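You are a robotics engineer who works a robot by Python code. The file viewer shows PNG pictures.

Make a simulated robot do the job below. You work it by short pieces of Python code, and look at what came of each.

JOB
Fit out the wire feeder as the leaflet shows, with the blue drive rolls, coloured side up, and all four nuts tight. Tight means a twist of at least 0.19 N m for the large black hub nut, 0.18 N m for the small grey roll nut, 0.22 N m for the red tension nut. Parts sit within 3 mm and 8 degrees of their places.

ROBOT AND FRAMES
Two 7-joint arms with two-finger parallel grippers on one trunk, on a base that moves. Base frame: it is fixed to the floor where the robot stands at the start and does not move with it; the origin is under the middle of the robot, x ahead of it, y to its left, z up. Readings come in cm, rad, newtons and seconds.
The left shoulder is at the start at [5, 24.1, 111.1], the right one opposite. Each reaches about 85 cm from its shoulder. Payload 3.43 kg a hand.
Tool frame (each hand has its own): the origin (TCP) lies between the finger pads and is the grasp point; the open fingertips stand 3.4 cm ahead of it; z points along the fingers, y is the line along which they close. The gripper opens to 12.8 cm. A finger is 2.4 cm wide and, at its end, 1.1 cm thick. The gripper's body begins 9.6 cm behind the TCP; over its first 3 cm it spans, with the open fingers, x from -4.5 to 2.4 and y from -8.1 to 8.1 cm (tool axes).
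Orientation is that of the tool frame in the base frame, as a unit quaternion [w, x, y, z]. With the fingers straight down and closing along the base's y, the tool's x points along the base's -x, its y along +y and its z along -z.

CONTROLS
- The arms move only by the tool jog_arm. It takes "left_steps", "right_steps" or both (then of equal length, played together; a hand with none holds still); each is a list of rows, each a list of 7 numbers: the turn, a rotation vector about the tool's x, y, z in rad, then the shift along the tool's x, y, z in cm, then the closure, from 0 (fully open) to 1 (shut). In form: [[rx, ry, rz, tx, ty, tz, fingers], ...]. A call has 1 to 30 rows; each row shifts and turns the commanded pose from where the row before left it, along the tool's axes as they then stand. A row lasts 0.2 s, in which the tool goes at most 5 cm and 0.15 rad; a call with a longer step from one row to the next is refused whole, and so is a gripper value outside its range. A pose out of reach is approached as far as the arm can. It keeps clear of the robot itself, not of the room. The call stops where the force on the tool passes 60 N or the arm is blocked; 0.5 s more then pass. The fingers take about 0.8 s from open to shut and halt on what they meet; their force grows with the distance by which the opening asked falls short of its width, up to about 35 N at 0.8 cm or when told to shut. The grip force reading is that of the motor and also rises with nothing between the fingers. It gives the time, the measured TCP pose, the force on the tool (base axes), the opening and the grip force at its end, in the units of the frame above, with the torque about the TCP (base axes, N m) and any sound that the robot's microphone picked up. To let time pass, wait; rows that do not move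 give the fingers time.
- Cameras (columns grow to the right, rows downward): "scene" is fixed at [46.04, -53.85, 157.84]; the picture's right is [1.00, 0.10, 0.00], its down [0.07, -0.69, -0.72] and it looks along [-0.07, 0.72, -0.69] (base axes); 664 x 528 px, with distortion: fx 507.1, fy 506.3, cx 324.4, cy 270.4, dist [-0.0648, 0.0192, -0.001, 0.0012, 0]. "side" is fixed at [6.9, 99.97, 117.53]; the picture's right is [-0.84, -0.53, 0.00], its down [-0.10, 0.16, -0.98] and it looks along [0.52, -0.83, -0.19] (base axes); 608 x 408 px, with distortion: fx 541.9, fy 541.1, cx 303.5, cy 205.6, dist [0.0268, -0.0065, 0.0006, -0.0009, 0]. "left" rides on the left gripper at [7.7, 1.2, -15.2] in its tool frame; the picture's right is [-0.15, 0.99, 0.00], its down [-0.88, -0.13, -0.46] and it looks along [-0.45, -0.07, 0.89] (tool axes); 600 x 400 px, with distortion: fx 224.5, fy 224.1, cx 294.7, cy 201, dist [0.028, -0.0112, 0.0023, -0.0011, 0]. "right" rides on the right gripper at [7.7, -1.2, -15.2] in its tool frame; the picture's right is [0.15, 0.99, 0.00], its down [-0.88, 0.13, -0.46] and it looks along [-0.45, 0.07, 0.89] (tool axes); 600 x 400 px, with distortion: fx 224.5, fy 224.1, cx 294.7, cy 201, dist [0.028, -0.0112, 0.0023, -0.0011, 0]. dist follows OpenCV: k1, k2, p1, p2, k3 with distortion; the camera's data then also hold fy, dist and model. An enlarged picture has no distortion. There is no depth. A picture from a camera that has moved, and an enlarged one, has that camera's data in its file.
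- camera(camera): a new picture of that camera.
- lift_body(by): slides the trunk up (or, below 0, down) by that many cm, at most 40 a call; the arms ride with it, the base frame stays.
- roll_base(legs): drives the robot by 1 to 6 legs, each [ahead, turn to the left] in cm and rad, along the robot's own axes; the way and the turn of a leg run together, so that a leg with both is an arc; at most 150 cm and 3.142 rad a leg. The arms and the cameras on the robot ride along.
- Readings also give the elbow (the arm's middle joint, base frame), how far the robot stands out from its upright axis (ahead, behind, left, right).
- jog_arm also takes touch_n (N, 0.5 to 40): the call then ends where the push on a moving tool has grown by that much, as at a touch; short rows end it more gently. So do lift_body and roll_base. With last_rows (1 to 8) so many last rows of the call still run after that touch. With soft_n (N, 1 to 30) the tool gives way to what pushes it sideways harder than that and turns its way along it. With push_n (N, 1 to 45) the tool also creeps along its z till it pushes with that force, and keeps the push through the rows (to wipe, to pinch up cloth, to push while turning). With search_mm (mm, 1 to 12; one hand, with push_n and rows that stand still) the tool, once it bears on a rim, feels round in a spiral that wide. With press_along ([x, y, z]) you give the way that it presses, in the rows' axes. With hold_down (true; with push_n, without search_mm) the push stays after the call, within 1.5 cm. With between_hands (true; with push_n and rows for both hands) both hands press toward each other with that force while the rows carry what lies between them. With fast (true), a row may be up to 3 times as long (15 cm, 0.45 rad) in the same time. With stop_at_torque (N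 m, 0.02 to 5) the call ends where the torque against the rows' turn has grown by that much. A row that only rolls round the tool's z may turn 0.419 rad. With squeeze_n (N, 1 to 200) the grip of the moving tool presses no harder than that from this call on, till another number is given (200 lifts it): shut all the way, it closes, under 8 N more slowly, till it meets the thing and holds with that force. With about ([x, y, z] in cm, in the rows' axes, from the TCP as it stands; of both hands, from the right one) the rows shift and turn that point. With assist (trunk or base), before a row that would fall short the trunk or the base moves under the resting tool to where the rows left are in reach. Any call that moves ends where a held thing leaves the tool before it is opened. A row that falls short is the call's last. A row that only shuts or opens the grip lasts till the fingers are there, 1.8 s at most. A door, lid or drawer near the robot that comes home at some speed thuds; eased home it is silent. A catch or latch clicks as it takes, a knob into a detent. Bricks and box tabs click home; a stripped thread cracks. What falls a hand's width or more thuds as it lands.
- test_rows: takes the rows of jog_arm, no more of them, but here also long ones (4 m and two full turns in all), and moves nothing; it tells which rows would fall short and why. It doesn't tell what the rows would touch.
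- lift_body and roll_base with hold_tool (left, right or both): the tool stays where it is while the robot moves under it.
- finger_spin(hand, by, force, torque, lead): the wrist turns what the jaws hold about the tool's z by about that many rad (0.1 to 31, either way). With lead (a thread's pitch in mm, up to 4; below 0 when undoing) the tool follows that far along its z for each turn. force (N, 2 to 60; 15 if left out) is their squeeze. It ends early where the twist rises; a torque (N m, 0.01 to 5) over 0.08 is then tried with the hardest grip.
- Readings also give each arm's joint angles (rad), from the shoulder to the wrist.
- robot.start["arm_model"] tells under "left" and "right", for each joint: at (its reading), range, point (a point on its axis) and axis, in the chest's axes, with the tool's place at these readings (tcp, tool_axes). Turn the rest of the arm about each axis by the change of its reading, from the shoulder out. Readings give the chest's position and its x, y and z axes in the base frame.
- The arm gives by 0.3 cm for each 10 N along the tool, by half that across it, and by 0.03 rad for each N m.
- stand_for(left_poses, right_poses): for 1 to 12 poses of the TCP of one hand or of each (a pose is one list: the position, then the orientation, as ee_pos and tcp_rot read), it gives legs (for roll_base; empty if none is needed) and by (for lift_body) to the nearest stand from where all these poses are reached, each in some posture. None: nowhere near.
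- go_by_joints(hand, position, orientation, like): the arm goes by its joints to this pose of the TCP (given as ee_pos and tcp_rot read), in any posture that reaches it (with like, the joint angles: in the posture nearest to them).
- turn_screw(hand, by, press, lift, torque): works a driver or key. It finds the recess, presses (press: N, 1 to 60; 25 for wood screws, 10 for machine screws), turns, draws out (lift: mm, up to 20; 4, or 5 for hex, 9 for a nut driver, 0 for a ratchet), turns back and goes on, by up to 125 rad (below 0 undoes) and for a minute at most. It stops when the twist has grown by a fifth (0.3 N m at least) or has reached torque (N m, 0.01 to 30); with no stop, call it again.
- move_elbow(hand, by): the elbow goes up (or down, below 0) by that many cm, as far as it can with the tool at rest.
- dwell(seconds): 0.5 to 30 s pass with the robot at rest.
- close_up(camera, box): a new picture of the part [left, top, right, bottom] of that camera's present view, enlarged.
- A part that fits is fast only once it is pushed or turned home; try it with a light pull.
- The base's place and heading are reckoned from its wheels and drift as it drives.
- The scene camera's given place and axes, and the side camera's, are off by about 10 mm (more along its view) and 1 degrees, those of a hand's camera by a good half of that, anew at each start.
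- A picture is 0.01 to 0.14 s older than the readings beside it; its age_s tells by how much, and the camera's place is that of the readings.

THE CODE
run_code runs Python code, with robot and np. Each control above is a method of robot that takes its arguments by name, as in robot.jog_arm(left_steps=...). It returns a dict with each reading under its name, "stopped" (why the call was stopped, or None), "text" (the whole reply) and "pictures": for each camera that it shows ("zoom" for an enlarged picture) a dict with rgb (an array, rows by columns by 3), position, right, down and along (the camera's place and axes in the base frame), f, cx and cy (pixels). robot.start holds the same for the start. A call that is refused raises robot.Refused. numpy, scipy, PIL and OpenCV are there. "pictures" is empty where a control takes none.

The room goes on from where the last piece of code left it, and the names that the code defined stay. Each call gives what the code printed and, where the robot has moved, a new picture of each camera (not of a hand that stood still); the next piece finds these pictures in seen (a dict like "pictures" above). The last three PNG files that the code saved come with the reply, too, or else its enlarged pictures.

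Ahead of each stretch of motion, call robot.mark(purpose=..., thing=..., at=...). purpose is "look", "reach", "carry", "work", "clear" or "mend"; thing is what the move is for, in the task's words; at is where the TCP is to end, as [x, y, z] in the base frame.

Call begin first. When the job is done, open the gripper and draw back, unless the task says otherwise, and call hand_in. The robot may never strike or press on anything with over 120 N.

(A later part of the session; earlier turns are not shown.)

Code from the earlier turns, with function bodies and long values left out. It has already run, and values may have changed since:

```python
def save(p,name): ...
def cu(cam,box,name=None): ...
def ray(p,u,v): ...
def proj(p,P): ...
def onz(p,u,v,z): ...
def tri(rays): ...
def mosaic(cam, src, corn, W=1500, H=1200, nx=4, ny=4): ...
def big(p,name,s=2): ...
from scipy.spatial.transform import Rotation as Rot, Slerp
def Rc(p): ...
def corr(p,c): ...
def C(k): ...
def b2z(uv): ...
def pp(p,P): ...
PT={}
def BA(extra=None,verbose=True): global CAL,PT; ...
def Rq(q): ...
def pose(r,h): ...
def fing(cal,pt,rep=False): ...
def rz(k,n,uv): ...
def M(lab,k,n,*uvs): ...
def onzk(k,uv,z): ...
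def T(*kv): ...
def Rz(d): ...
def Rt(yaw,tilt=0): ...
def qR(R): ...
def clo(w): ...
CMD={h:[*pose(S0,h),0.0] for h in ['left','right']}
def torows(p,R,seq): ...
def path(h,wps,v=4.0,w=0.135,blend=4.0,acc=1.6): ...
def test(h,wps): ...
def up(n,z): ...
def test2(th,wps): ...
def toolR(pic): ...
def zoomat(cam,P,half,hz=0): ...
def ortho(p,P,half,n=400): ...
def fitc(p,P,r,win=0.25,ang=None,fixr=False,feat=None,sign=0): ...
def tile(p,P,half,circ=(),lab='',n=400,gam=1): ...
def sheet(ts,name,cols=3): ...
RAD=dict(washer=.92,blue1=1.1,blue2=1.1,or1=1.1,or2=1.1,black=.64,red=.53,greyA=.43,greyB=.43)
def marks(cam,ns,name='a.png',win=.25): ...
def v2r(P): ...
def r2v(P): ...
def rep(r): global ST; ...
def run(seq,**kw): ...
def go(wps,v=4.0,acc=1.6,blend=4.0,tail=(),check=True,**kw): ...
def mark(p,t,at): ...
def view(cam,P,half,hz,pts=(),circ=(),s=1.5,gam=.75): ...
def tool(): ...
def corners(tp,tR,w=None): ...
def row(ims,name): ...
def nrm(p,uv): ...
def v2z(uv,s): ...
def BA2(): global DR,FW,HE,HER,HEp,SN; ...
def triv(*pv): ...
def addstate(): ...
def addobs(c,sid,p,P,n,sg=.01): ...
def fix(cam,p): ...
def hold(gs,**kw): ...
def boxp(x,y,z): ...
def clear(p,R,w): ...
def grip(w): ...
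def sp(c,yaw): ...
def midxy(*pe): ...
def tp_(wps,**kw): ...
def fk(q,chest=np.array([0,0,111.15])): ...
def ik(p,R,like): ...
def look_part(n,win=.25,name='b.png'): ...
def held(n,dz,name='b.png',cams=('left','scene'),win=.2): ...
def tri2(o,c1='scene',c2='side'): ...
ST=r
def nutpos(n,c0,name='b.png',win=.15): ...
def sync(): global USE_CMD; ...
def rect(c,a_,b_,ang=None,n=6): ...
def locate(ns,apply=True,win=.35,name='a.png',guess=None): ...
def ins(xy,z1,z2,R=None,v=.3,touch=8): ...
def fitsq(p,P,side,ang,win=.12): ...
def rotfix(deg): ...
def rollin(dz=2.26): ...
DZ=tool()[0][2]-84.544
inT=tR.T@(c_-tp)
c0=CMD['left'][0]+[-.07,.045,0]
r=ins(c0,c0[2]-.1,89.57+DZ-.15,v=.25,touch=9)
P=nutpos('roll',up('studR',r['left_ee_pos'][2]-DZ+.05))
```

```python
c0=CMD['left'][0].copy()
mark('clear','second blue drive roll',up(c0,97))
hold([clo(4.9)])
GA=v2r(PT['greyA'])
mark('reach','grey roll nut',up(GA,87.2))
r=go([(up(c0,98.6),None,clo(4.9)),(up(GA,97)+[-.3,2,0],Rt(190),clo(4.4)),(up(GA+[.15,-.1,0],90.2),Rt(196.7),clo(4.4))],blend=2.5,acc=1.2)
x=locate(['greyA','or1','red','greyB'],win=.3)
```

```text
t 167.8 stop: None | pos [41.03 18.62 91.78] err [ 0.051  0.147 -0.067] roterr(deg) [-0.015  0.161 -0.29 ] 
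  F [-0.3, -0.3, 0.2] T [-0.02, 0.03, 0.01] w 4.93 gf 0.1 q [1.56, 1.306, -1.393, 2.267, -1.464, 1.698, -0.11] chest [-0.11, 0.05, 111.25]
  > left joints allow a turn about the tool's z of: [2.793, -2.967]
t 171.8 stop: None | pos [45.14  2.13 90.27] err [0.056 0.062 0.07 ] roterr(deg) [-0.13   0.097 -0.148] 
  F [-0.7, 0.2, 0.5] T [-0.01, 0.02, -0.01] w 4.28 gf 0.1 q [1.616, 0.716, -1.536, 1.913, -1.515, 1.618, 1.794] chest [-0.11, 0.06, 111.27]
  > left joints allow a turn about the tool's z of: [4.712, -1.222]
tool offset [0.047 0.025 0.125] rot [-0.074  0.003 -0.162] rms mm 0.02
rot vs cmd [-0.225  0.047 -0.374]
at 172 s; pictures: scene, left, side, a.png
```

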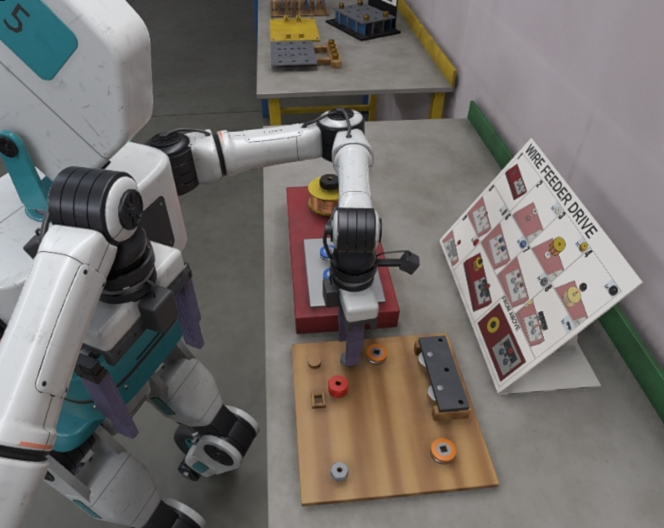

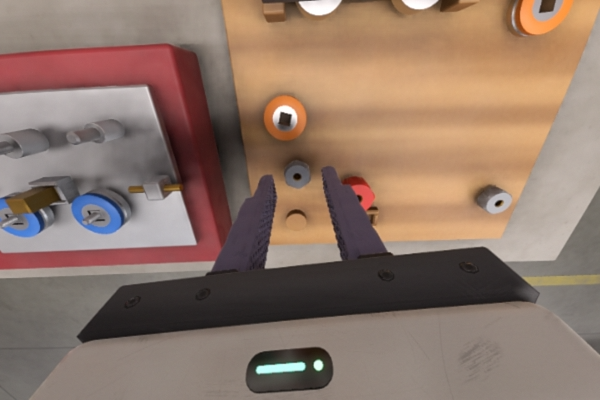

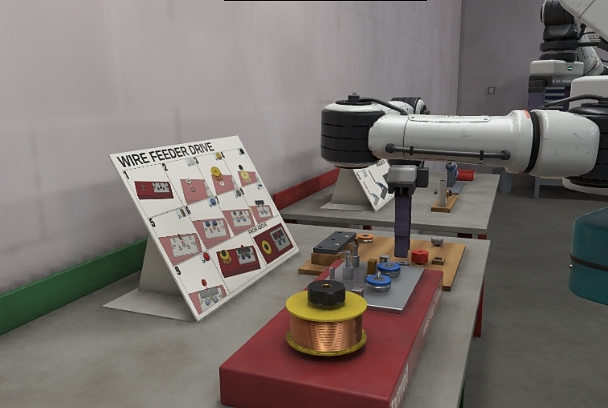

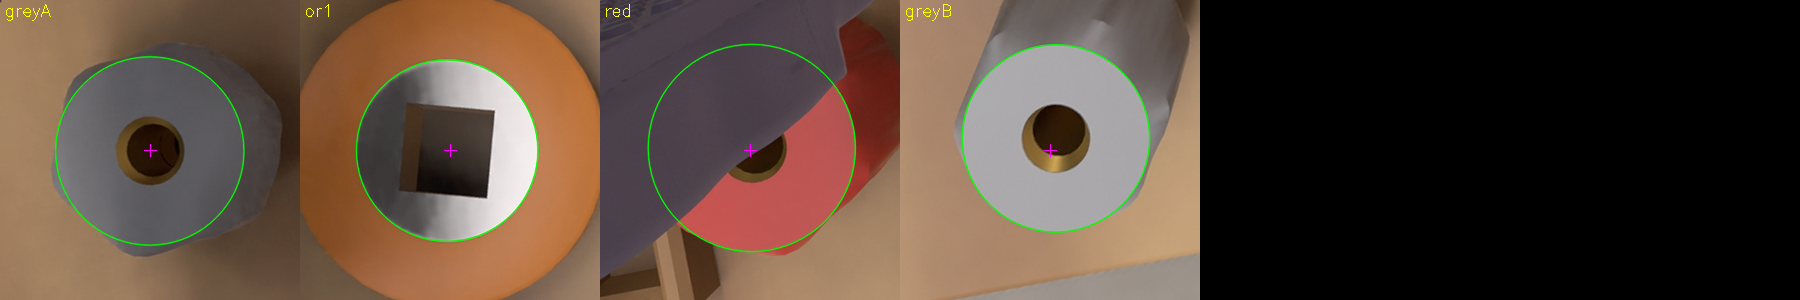

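```python
def intool(n,z=None,dz=None):
    tp,tR=tool();dz=tp[2]-z if dz is None else dz;c0=tp+tR[:,2]*dz;p=zoomat('left',c0,2.4);c_,r_,q=fitc(p,c0,RAD[n],.2);v=tR.T@(c_-tp);print('in tool',v,round(r_,3),q);return v
def pick_nut(n,yaw,z,w,lm):
    G=v2r(PT[n])
    go([(up(G,z+1.8),Rt(yaw),clo(w+.2)),(up(G,z),Rt(yaw),clo(w))],v=1.5,acc=.7,blend=.5)
    locate(lm,win=.25,name='c.png');v=intool(n,z=PT[n][2]);assert np.linalg.norm(v[:2])<.3
    p=CMD['left'][0]+CMD['left'][1]@[v[0],v[1],0];R=CMD['left'][1]
    r=run([(p,R,clo(w-.4)),(p,R,1),(p,R,1)],squeeze_n=20)
    locate([k for k in lm if k!=n],win=.25,name='c.png');return intool(n,z=PT[n][2])
inT=pick_nut('greyA',196.7,87.2,4.0,['greyA','or1','greyB','or2'])
```

```text
t 173.1 stop: None | pos [44.74  2.26 87.19] err [-0.194  0.092 -0.01 ] roterr(deg) [-0.147  0.21  -0.148] 
  F [0.4, -0.7, -0.5] T [0.01, 0.0, 0.03] w 3.99 gf 0.1 q [1.559, 0.719, -1.569, 1.929, -1.578, 1.567, 1.806] chest [-0.11, 0.05, 111.27]
  > left joints allow a turn about the tool's z of: [4.712, -1.222]
skip or2 1.1293119266840836 0.5222222222222223
tool offset [-0.158 -0.041 -0.008] rot [ 0.001  0.001 -0.072] rms mm 0.02
rot vs cmd [-0.17   0.157 -0.207]
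in tool [ 0.167 -0.003  2.243] 1.198 0.8888888888888888
t 174.5 stop: None | pos [45.03  2.32 87.09] err [ 0.095  0.141 -0.102] roterr(deg) [-0.147  0.21  -0.148] 
  F [0.3, 0.6, 0.0] T [0.03, 0.01, 0.03] w 2.61 gf 20.5 q [1.559, 0.719, -1.567, 1.92, -1.578, 1.567, 1.798] chest [-0.11, 0.05, 111.27]
  > left joints allow a turn about the tool's z of: [4.712, -1.222]
skip or2 1.067542781852316 0.4666666666666667
tool offset [ 0.087 -0.023  0.   ] rot [-0.011  0.    -0.067] rms mm 0.01
rot vs cmd [-0.125  0.085 -0.193]
in tool [-0.093 -0.022  2.244] 1.2 0.8777777777777778
at 175 s; pictures: scene, left, side, c.png
```

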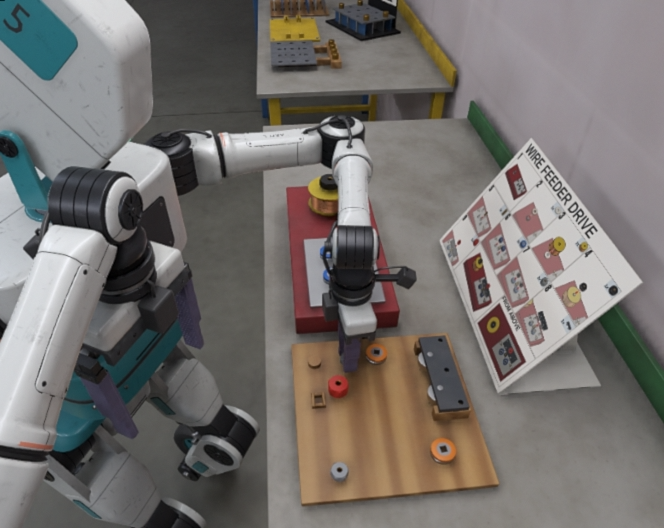

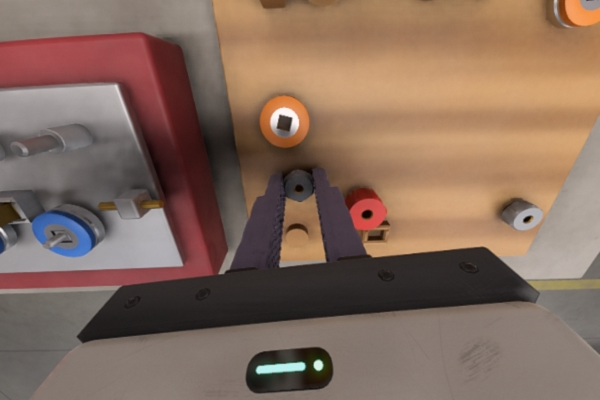

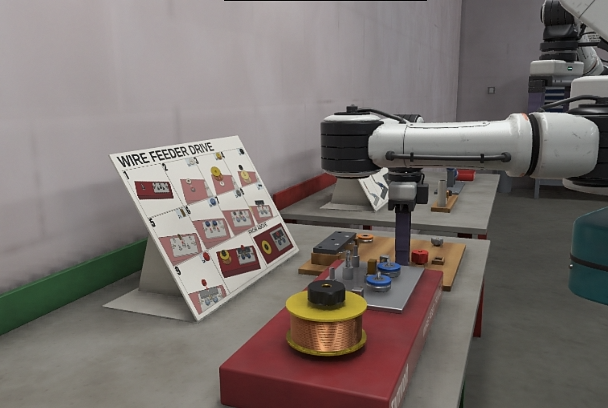

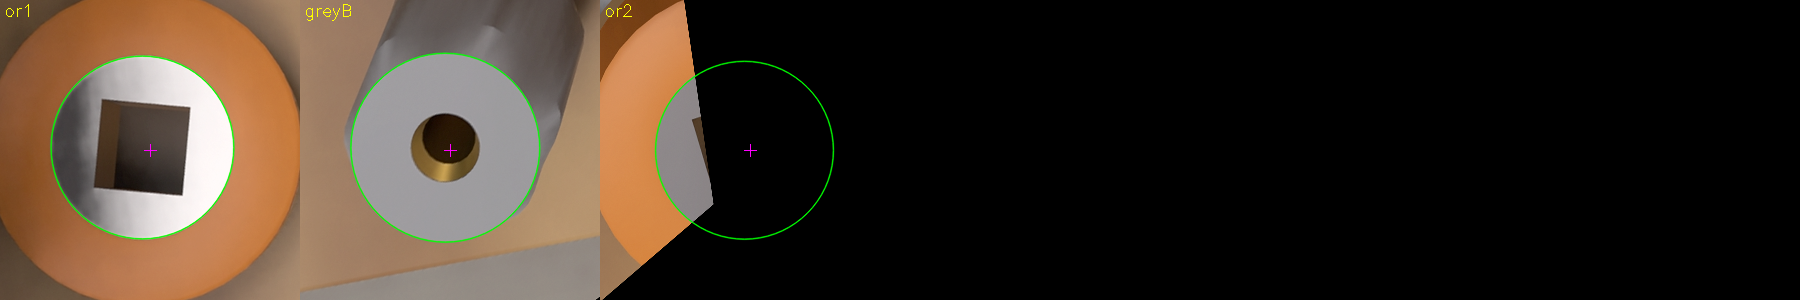

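```python
DZ=inT[2];YN=185.7
T=v2r(PT['studL'])-Rt(YN)@inT;c0=CMD['left'][0]
mark('carry','grey roll nut',up(T,91.8+DZ))
r=go([(up(c0,97.5),None,1),(up(T,98.5),Rt(YN),1),(up(T,93.05+DZ),Rt(YN),1)],blend=5,acc=1.2)
PT['rollR']=np.array([40.888,18.781,89.565]);PT['rollL']=np.array([39.599,25.634,89.568]);RAD.update(rollR=1.1,rollL=1.1)
c_,r_,q=fitc(zoomat('scene',PT['rollR'],2),PT['rollR'],1.1,.1);PT['rollR']=c_;print(c_,q)
x=locate(['rollR','studC','pinL','pinR','or1'])
inT=intool('greyA',dz=DZ);tp,tR=tool();P=tp+tR@inT;print(P,P-PT['studL'])
row([view(c,P-[0,0,1.2],2.5,2,[],[(P,1.2),(P-[0,0,1.8],.77)],s=1)[1] for c in['scene','side','left']],'b.png')
```

```text
t 177.5 stop: None | pos [40.07 25.46 95.07] err [ 0.218  0.066 -0.224] roterr(deg) [ 0.     0.    -0.084] 
  F [-0.2, 0.1, 0.7] T [0.0, 0.03, 0.0] w 2.61 gf 20.6 q [1.681, 1.538, -1.386, 2.278, -1.374, 1.791, 1.168] chest [-0.11, 0.05, 111.23]
  > left joints allow a turn about the tool's z of: [4.014, -1.745]
[40.894 18.784 89.565] 0.9333333333333333
tool offset [ 0.12  -0.094 -0.145] rot [ 0.12   0.185 -0.032] rms mm 0.05
rot vs cmd [ 0.087  0.069 -0.096]
in tool [-0.096 -0.018  2.244] 1.201 0.7666666666666667
[39.753 25.544 92.905] [ 0.123 -0.099  2.224]
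at 178 s; pictures: scene, left, side, a.png, b.png
```

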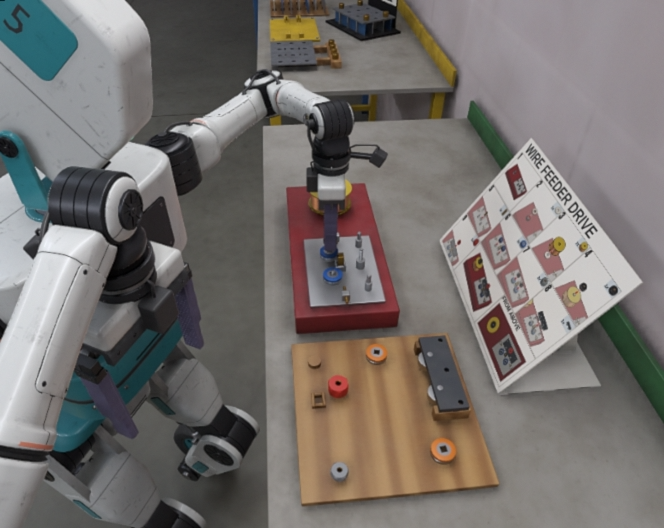

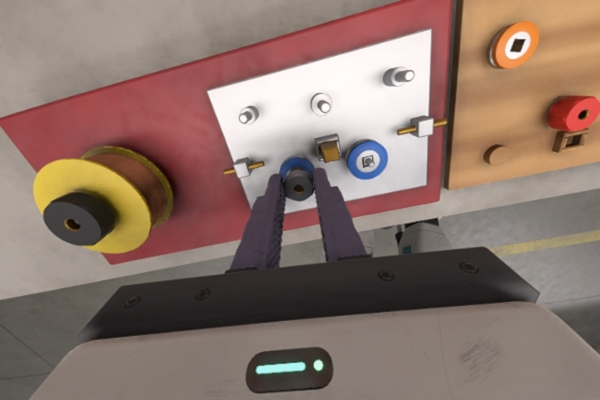

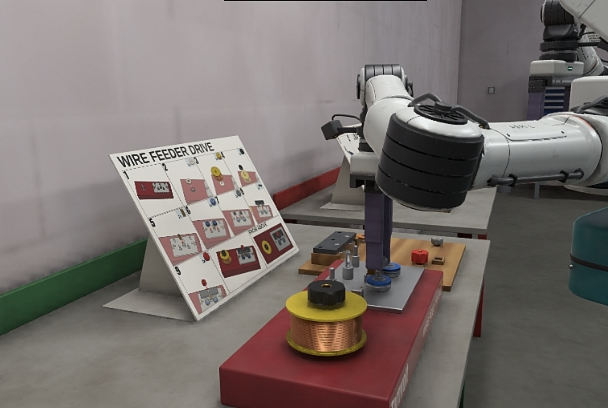

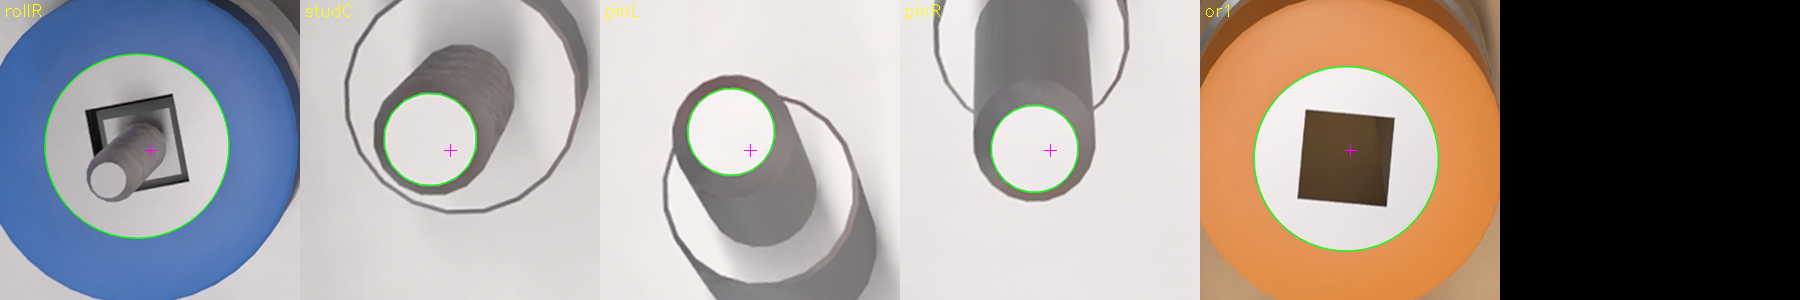

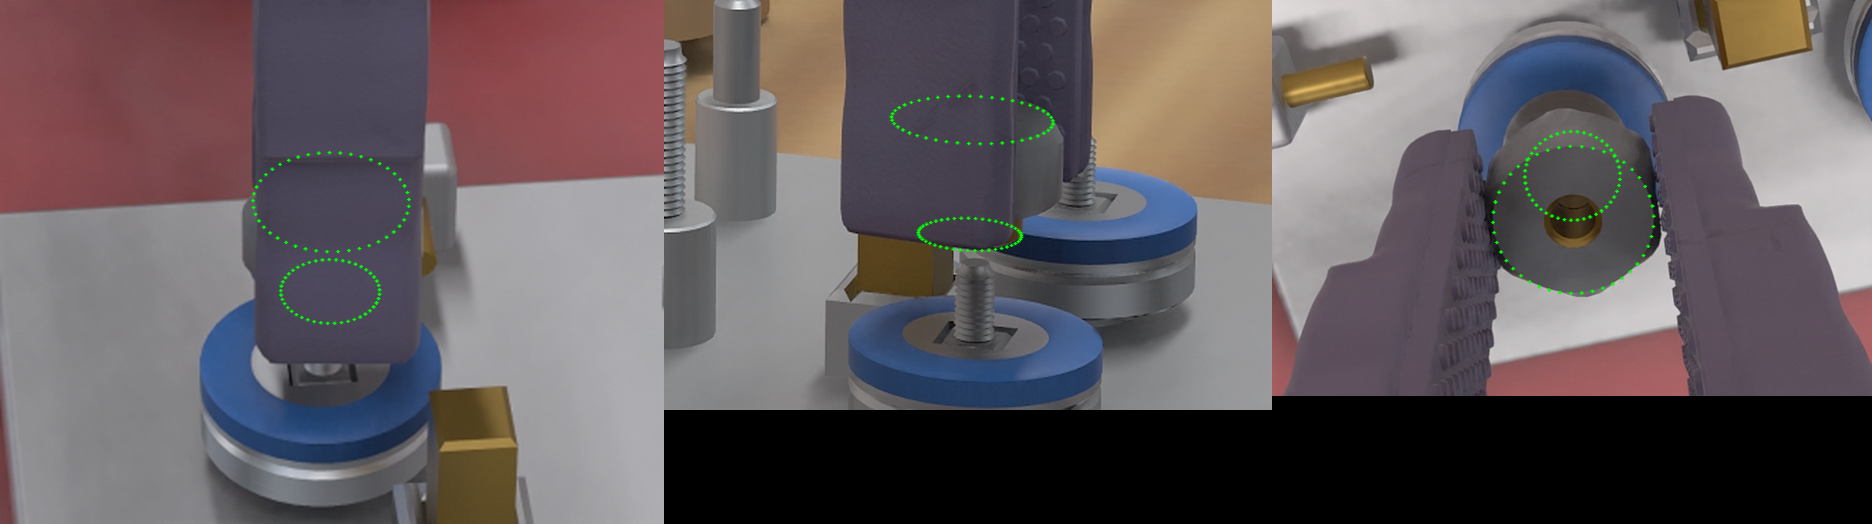

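```python
off=(P-PT['studL'])*[1,1,0];c0=CMD['left'][0]-off*.9
r=ins(c0,c0[2]-.15,91.35+DZ,v=.18,touch=5)
x=locate(['rollR','studC','pinL','pinR'])
inT=intool('greyA',dz=DZ);tp,tR=tool();P=tp+tR@inT;print(P,P-PT['studL'])
row([view(c,P-[0,0,1.2],2.5,2,[],[(P,1.2),(P-[0,0,1.8],.77)],s=1)[1] for c in['scene','side','left']],'b.png')
```

```text
t 180.1 stop: stopped in row 9 (left hand): the force on the tool changed by as much as was asked; the commanded pose now lies on the row's line, as far along as the tool got | pos [39.78 25.56 93.85] err [-0.081  0.171  0.256] roterr(deg) [ 0.     0.    -0.084] 
  F [-0.2, -0.8, 0.5] T [0.0, -0.02, 0.0] w 2.61 gf 20.5 q [1.651, 1.553, -1.401, 2.293, -1.403, 1.758, 1.161] chest [-0.11, 0.04, 111.23]
  > left joints allow a turn about the tool's z of: [4.014, -1.745]
  > stopped in row 9 (left hand): the force on the tool changed by as much as was asked; the commanded pose now lies on the row's line, as far along as the tool got
tool offset [-0.027  0.     0.064] rot [0.055 0.019 0.009] rms mm 0.04
rot vs cmd [-0.086  0.06  -0.068]
in tool [-0.087 -0.008  2.244] 1.201 0.8111111111111111
[39.619 25.62  91.67 ] [-0.012 -0.024  0.988]
at 180 s; pictures: scene, left, side, a.png, b.png
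```

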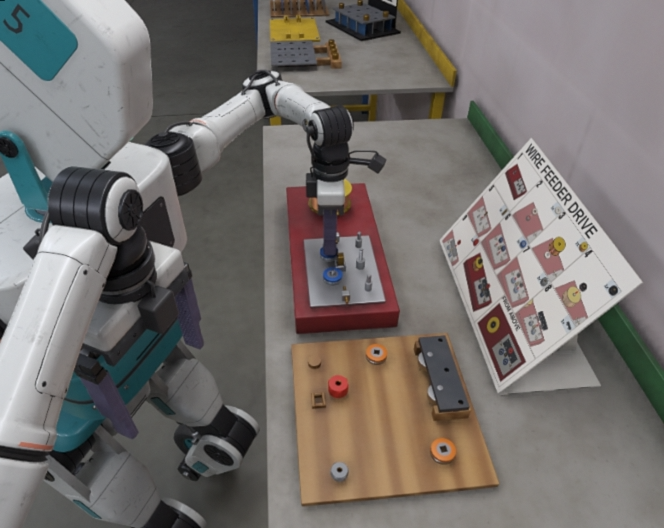

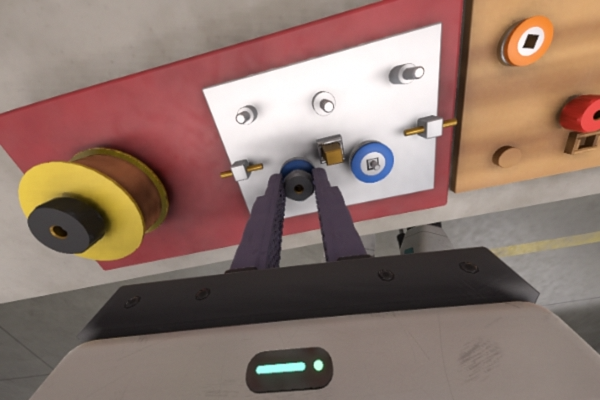

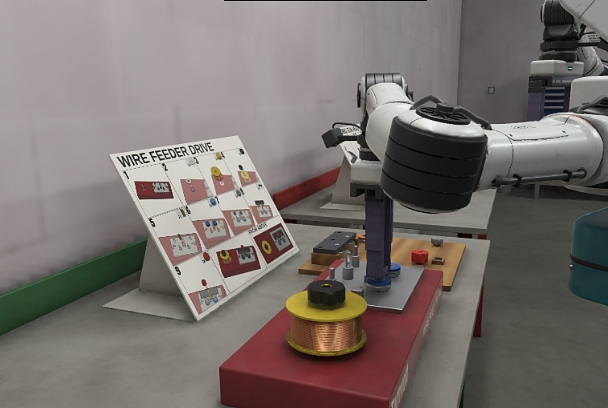

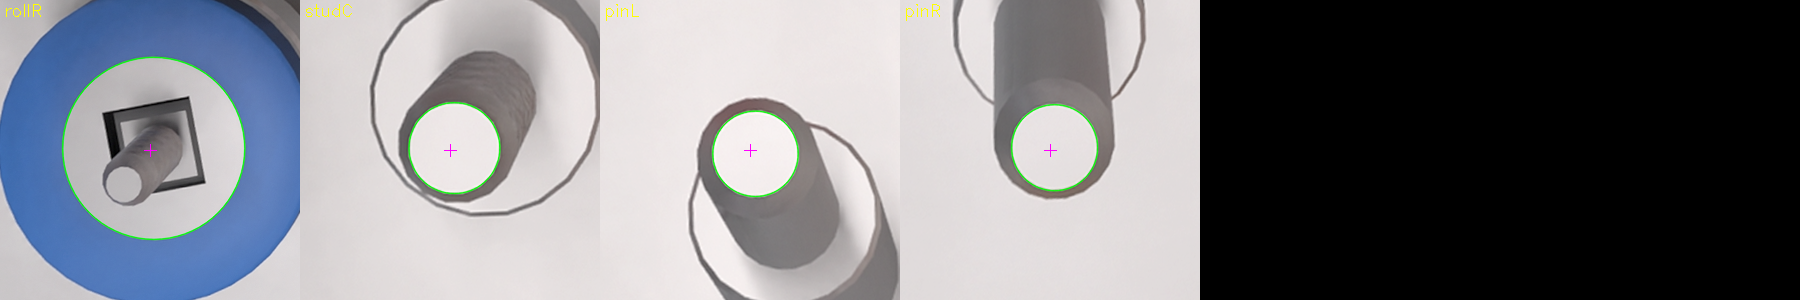

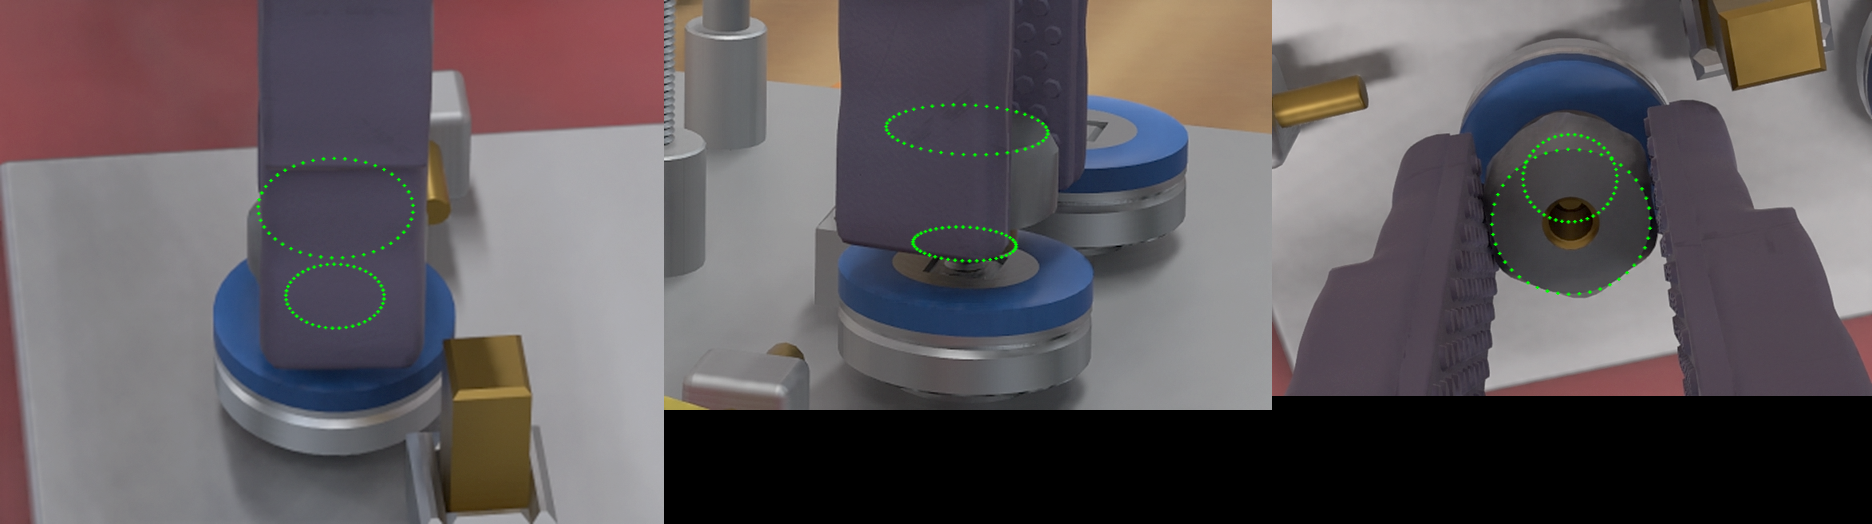

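```python
def yawof(R): return np.degrees(np.arctan2(-R[0,1],R[1,1]))%360
def first_stroke(y0,dy,lead,pre=.05):
    c=CMD['left'][0]+CMD['left'][1]@inT;n=int(np.ceil(np.radians(dy)/.145))
    seq=[(c-[0,0,pre*min(1,i/2)+lead*dy/360*i/n]-Rt(y0-dy*i/n)@inT,Rt(y0-dy*i/n),1) for i in range(1,n+1)]
    return run(seq,stop_at_torque=.2)
mark('work','grey roll nut',up(CMD['left'][0],91.37+DZ))
r=first_stroke(YN,120,.1)
inT=intool('greyA',dz=DZ)
P=nutpos('greyA',up('studL',91.65))
```

```text
t 183.4 stop: None | pos [39.73 25.53 93.81] err [ 0.026  0.218 -0.021] roterr(deg) [-0.221  0.13   0.06 ] 
  F [0.6, -3.5, 2.0] T [0.01, 0.04, 0.02] w 2.61 gf 20.1 q [1.543, 1.555, -1.295, 2.292, -1.401, 1.756, -0.935] chest [-0.12, 0.01, 111.23]
  > left joints allow a turn about the tool's z of: [1.92, -3.84]
in tool [-0.087 -0.007  2.243] 1.202 0.8555555555555555
top [39.635 25.616 91.662] [0.01, 0.01] [0.74, 0.47]
at 183 s; pictures: scene, left, side, b.png
```

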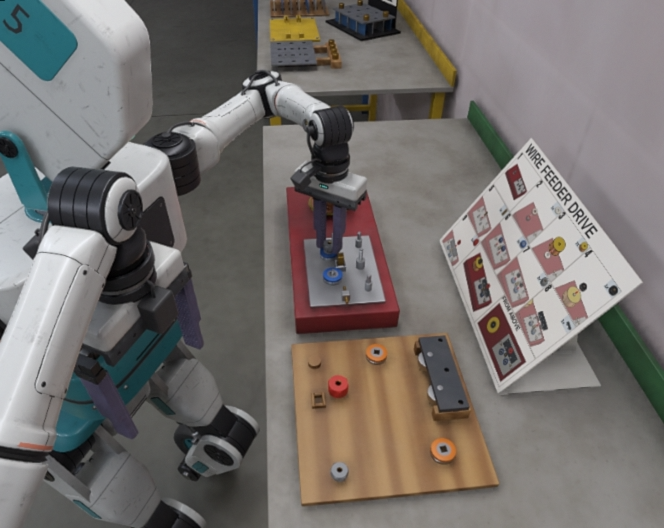

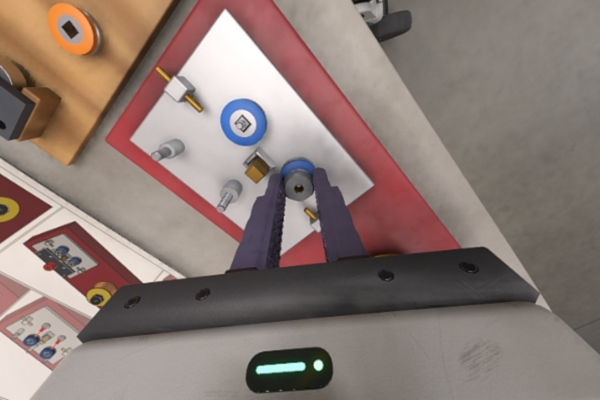

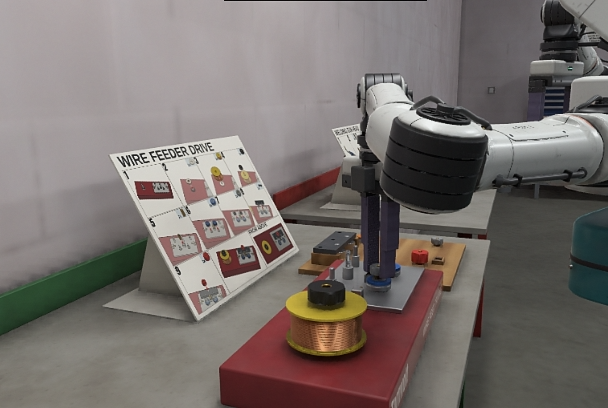

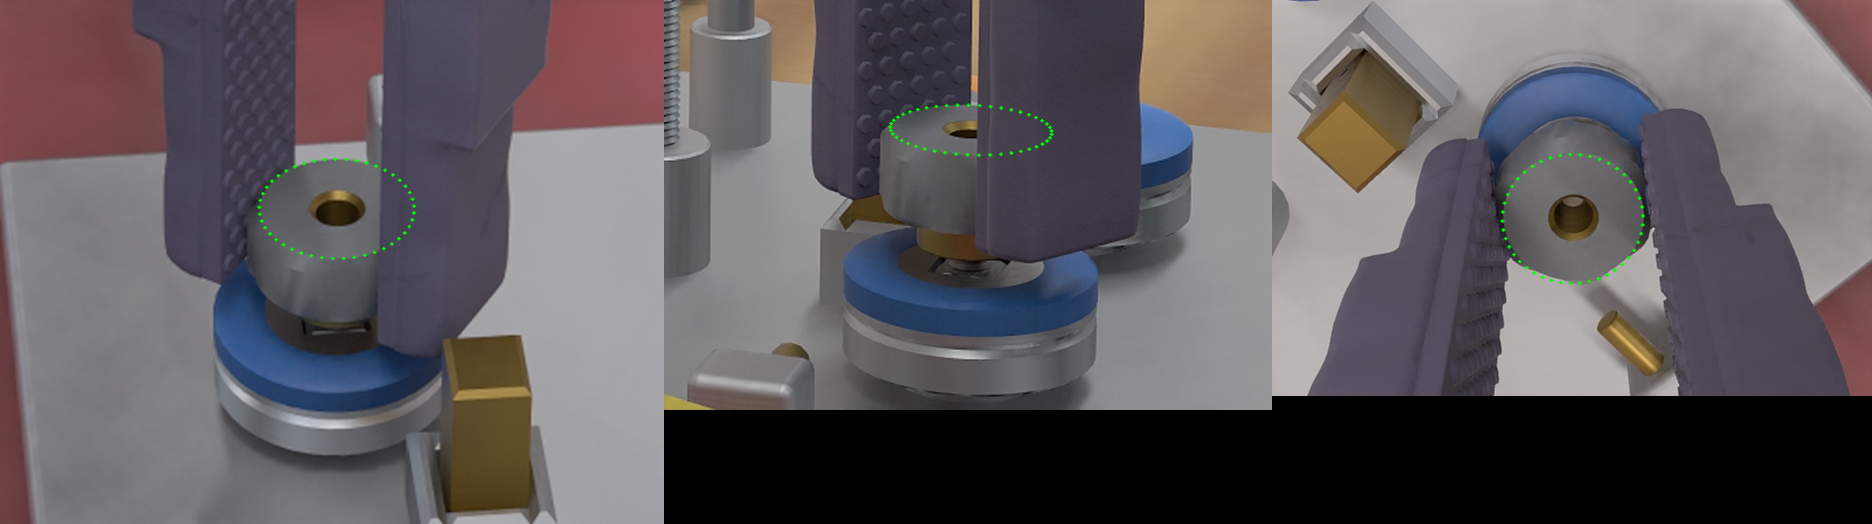

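```python
def apply_rows(rows):
    p,R,g=CMD['left'];p=p.copy()
    for w in rows: p=p+R@w[3:6];R=R@Rot.from_rotvec(w[:3]).as_matrix();g=w[6]
    CMD['left']=[p,R,g]
def nutz(n,stud,z):
    best=None;p=zoomat('scene',up(stud,z),2.2,1)
    for dz in(-.08,0,.08):
        c,_,q=fitc(p,up(stud,z+dz),RAD[n],.08,fixr=True)
        if best is None or q>best[0]: best=(q,c)
    o,d=ray(p,*pp(p,best[1])[0][0]);t=(PT[stud][:2]-o[:2])@d[:2]/(d[:2]@d[:2]);return round(float(o[2]+t*d[2]),3),round(best[0],2)
def stroke(wopen,lead,back=120,fwd=120,shift=(0,0,0),step=.4,tq=.12,sq=12):
    b_=np.radians(back);f=np.radians(fwd);g=clo(wopen);s=CMD['left'][1].T@np.array(shift,float)
    nb=int(np.ceil((b_-.14)/.41));rows=[[0,0,0,0,0,0,g],[0,0,-.14,*map(float,s),g]]+[[0,0,-(b_-.14)/nb,0,0,0,g]]*nb+[[0,0,0,0,0,0,1]]
    dz=lead*fwd/360
    if step>.15: nf=int(np.ceil((f-.14)/step));rows+=[[0,0,.14,0,0,dz,1]]+[[0,0,(f-.14)/nf,0,0,0,1]]*nf
    else: nf=int(np.ceil(f/step));rows+=[[0,0,f/nf,0,0,dz/nf,1]]*nf
    r=robot.jog_arm(left_steps=[[float(v) for v in w] for w in rows],stop_at_torque=tq,squeeze_n=sq);apply_rows(np.array(rows,float))
    if r['stopped']: CMD['left'][1]=Rt(yawof(toolR(r['pictures']['left'])))
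    global ST;ST=r
    print('t',r['clock'],r['stopped'],'yaw',round(yawof(Rq(r['left_tcp_rot'])),1),'F',r['left_force'],'T',r['left_wrist_torque'],'w',r['left_gripper_width'],[l for l in r['text'].split('\n') if 'sound' in l or 'hear' in l]);return r
print(nutz('greyA','studL',91.65))
z=91.65
for i in range(3):
    r=stroke(3.3,.1,shift=(.045,.03,0) if i==0 else (0,0,0));z,q=nutz('greyA','studL',z-.03);print('  nut top',z,q)
    if r['stopped']: break
intool('greyA',dz=DZ);P=nutpos('greyA',up('studL',z))
```

```text
(91.642, 0.76)
t 188.3 None yaw 65.3 F [-1.4, -3.4, -0.1] T [-0.13, -0.03, -0.01] w 2.66 []
  nut top 91.608 0.71
t 192.8 None yaw 65.5 F [0.7, -0.1, -0.8] T [0.01, 0.03, 0.03] w 2.66 []
  nut top 91.575 0.68
t 197.5 None yaw 65.2 F [-3.5, -1.3, 0.1] T [-0.03, -0.03, 0.07] w 2.66 []
  nut top 91.542 0.74
in tool [-0.074 -0.01   2.243] 1.206 0.8
top [39.639 25.615 91.563] [0.01, 0.01] [0.73, 0.44]
at 197 s; pictures: scene, side, b.png
```

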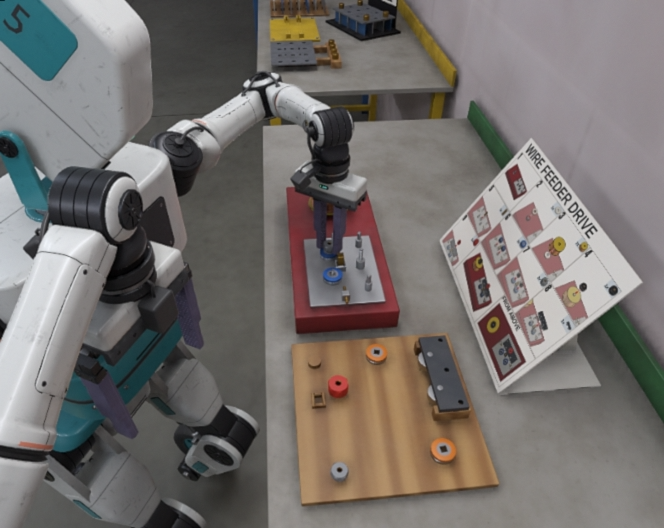

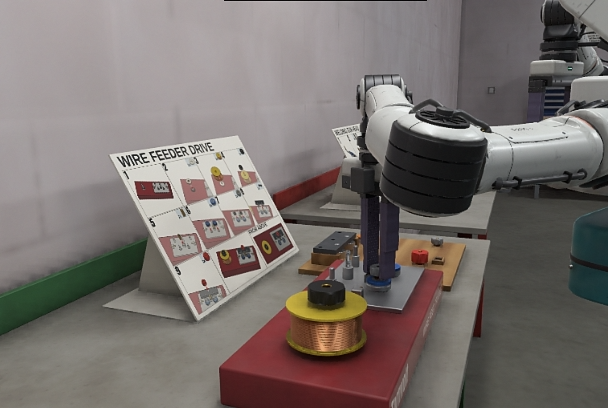

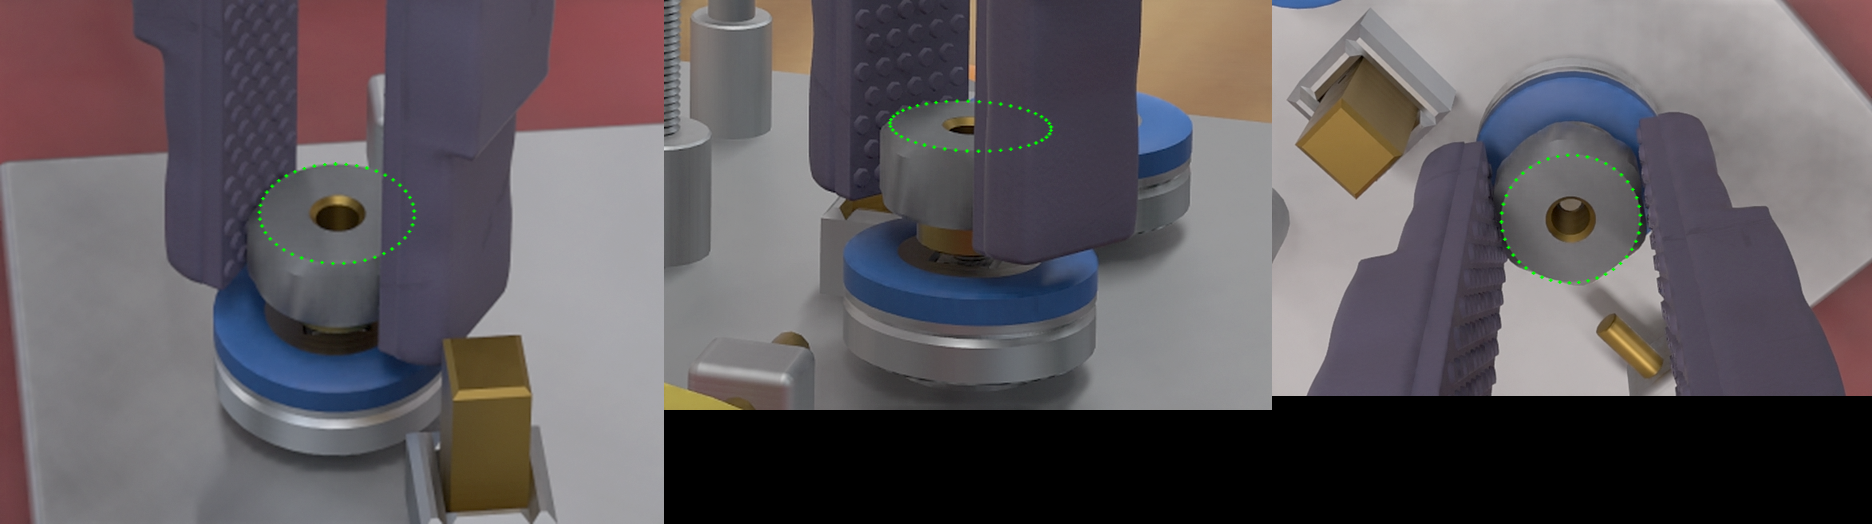

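```python
def rundown(n,stud,z,zseat,wopen,lead,tq,maxn=14,**kw):
    per=lead*kw.get('fwd',120)/360
    for i in range(maxn):
        slow=z-per<zseat+.022
        r=stroke(wopen,lead,step=.12 if slow else .4,tq=tq if slow else .14,sq=30 if slow else 12,**kw);z,q=nutz(n,stud,z-per);print('  nut top',z,q,'slow' if slow else '')
        if r['stopped']: break
    return z,r
z,r=rundown('greyA','studL',z,91.35,3.3,.1,.24,maxn=8)
print(r['text'])
P=nutpos('greyA',up('studL',z))
```

```text
t 201.9 None yaw 65.2 F [0.7, -3.2, 0.4] T [-0.02, -0.02, 0.03] w 2.66 []
  nut top 91.506 0.74 
t 206.7 None yaw 65.3 F [-0.7, -2.7, -0.9] T [-0.06, 0.05, 0.04] w 2.66 []
  nut top 91.474 0.73 
t 211.4 None yaw 65.4 F [-0.9, -2.6, -0.1] T [-0.12, 0.0, 0.05] w 2.66 []
  nut top 91.438 0.73 
t 216.2 None yaw 65.3 F [-0.3, -1.4, -1.2] T [-0.05, -0.02, 0.01] w 2.66 []
  nut top 91.404 0.69 
t 223.0 None yaw 65.6 F [0.2, -3.2, 0.0] T [0.06, -0.02, 0.05] w 2.6 []
  nut top 91.371 0.76 slow
t 230.0 None yaw 65.3 F [-0.8, -3.6, 0.6] T [0.04, 0.18, 0.0] w 2.6 []
  nut top 91.337 0.72 slow
Traceback (most recent call last):
  File "code67", line 9, in <module>
    z,r=rundown('greyA','studL',z,91.35,3.3,.1,.24,maxn=8)
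        ~~~~~~~^^^^^^^^^^^^^^^^^^^^^^^^^^^^^^^^^^^^^^^^^^^
  File "code67", line 6, in rundown
    r=stroke(wopen,lead,step=.12 if slow else .4,tq=tq if slow else .14,sq=30 if slow else 12,**kw);z,q=nutz(n,stud,z-per);print('  nut top',z,q,'slow' if slow else '')
  File "code66", line 19, in stroke
    if r['stopped']: CMD['left'][1]=Rt(yawof(toolR(r['pictures']['left'])))
                                                   ~~~~~~~~~~~~~^^^^^^^^
KeyError: 'left'
at 236 s; pictures: scene, left, side, 720_zoom.png, 722_zoom.png, 724_zoom.png
```

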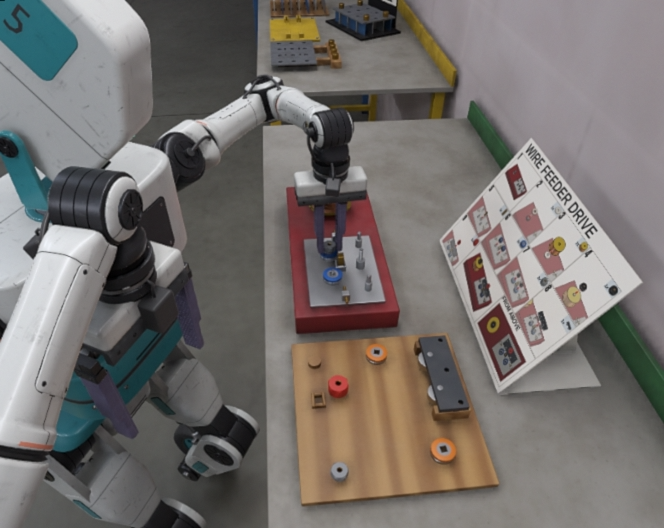

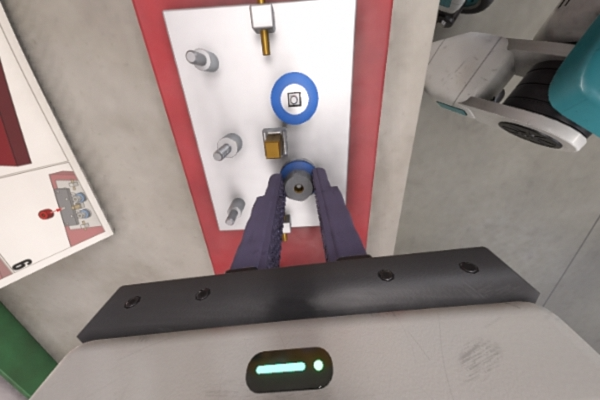

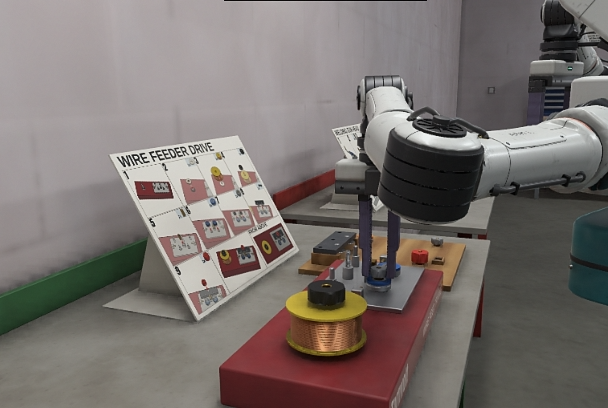

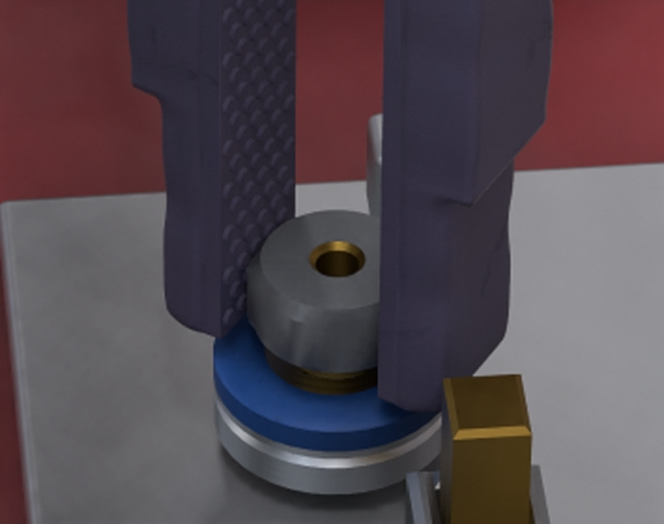

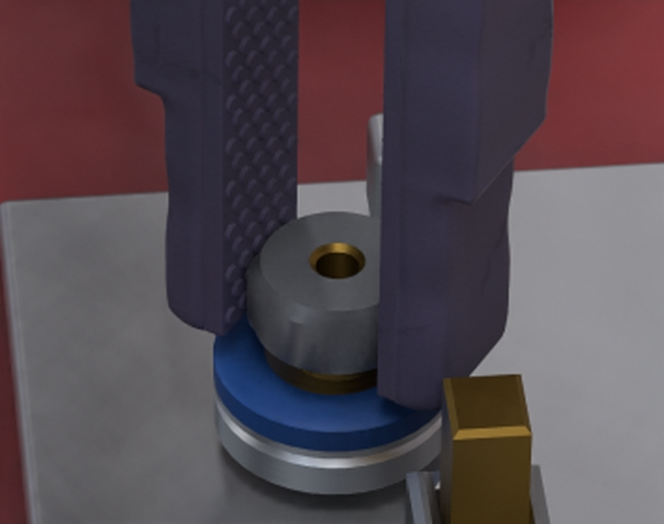

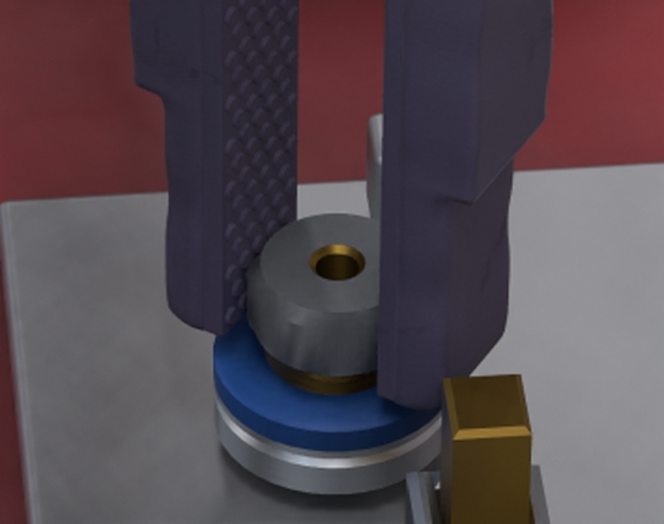

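```python
r=robot.dwell(seconds=0.5);print(r['text'][:520]);ST=r
CMD['left'][1]=Rt(yawof(toolR(robot.camera(camera='left')['pictures']['left'])));print(yawof(CMD['left'][1]))
P=nutpos('greyA',up('studL',91.34))
tp,tR=tool();p=zoomat('left',P,2);sheet([tile(p,P,1.9,[],'left',n=600,gam=.7)],'a.png',1)
```

```text
clock: 236.7
left_ee_pos: [39.79, 25.6, 93.61]
left_tcp_rot: [0.001, 0.799, -0.602, -0.001]
left_force: [0.8, -0.8, 0.3]
left_mean force: [-0.11, -0.36, 0.27]
left_wrist_torque: [-0.11, 0.12, -0.1]
left_gripper_width: 2.61
left_finger_force: 27.3
left_joint angles: [0.644, 1.529, -0.389, 2.293, -1.422, 1.785, -0.227]
left_elbow: [23.82, 50.39, 110.34]
right_ee_pos: [23.01, -19.93, 108.91]
right_tcp_rot: [0.0, 0.152, 0.988, 0.0]
right_force: [0.1, -0.2, 0.7]
right_mean force: [0.17, 0.15, 0.25]
right_wrist_torque: [
105.86211633123992
top [39.639 25.606 91.344] [0.01, 0.01] [0.76, 0.87]
at 237 s; pictures: scene, side, b.png, a.png
```

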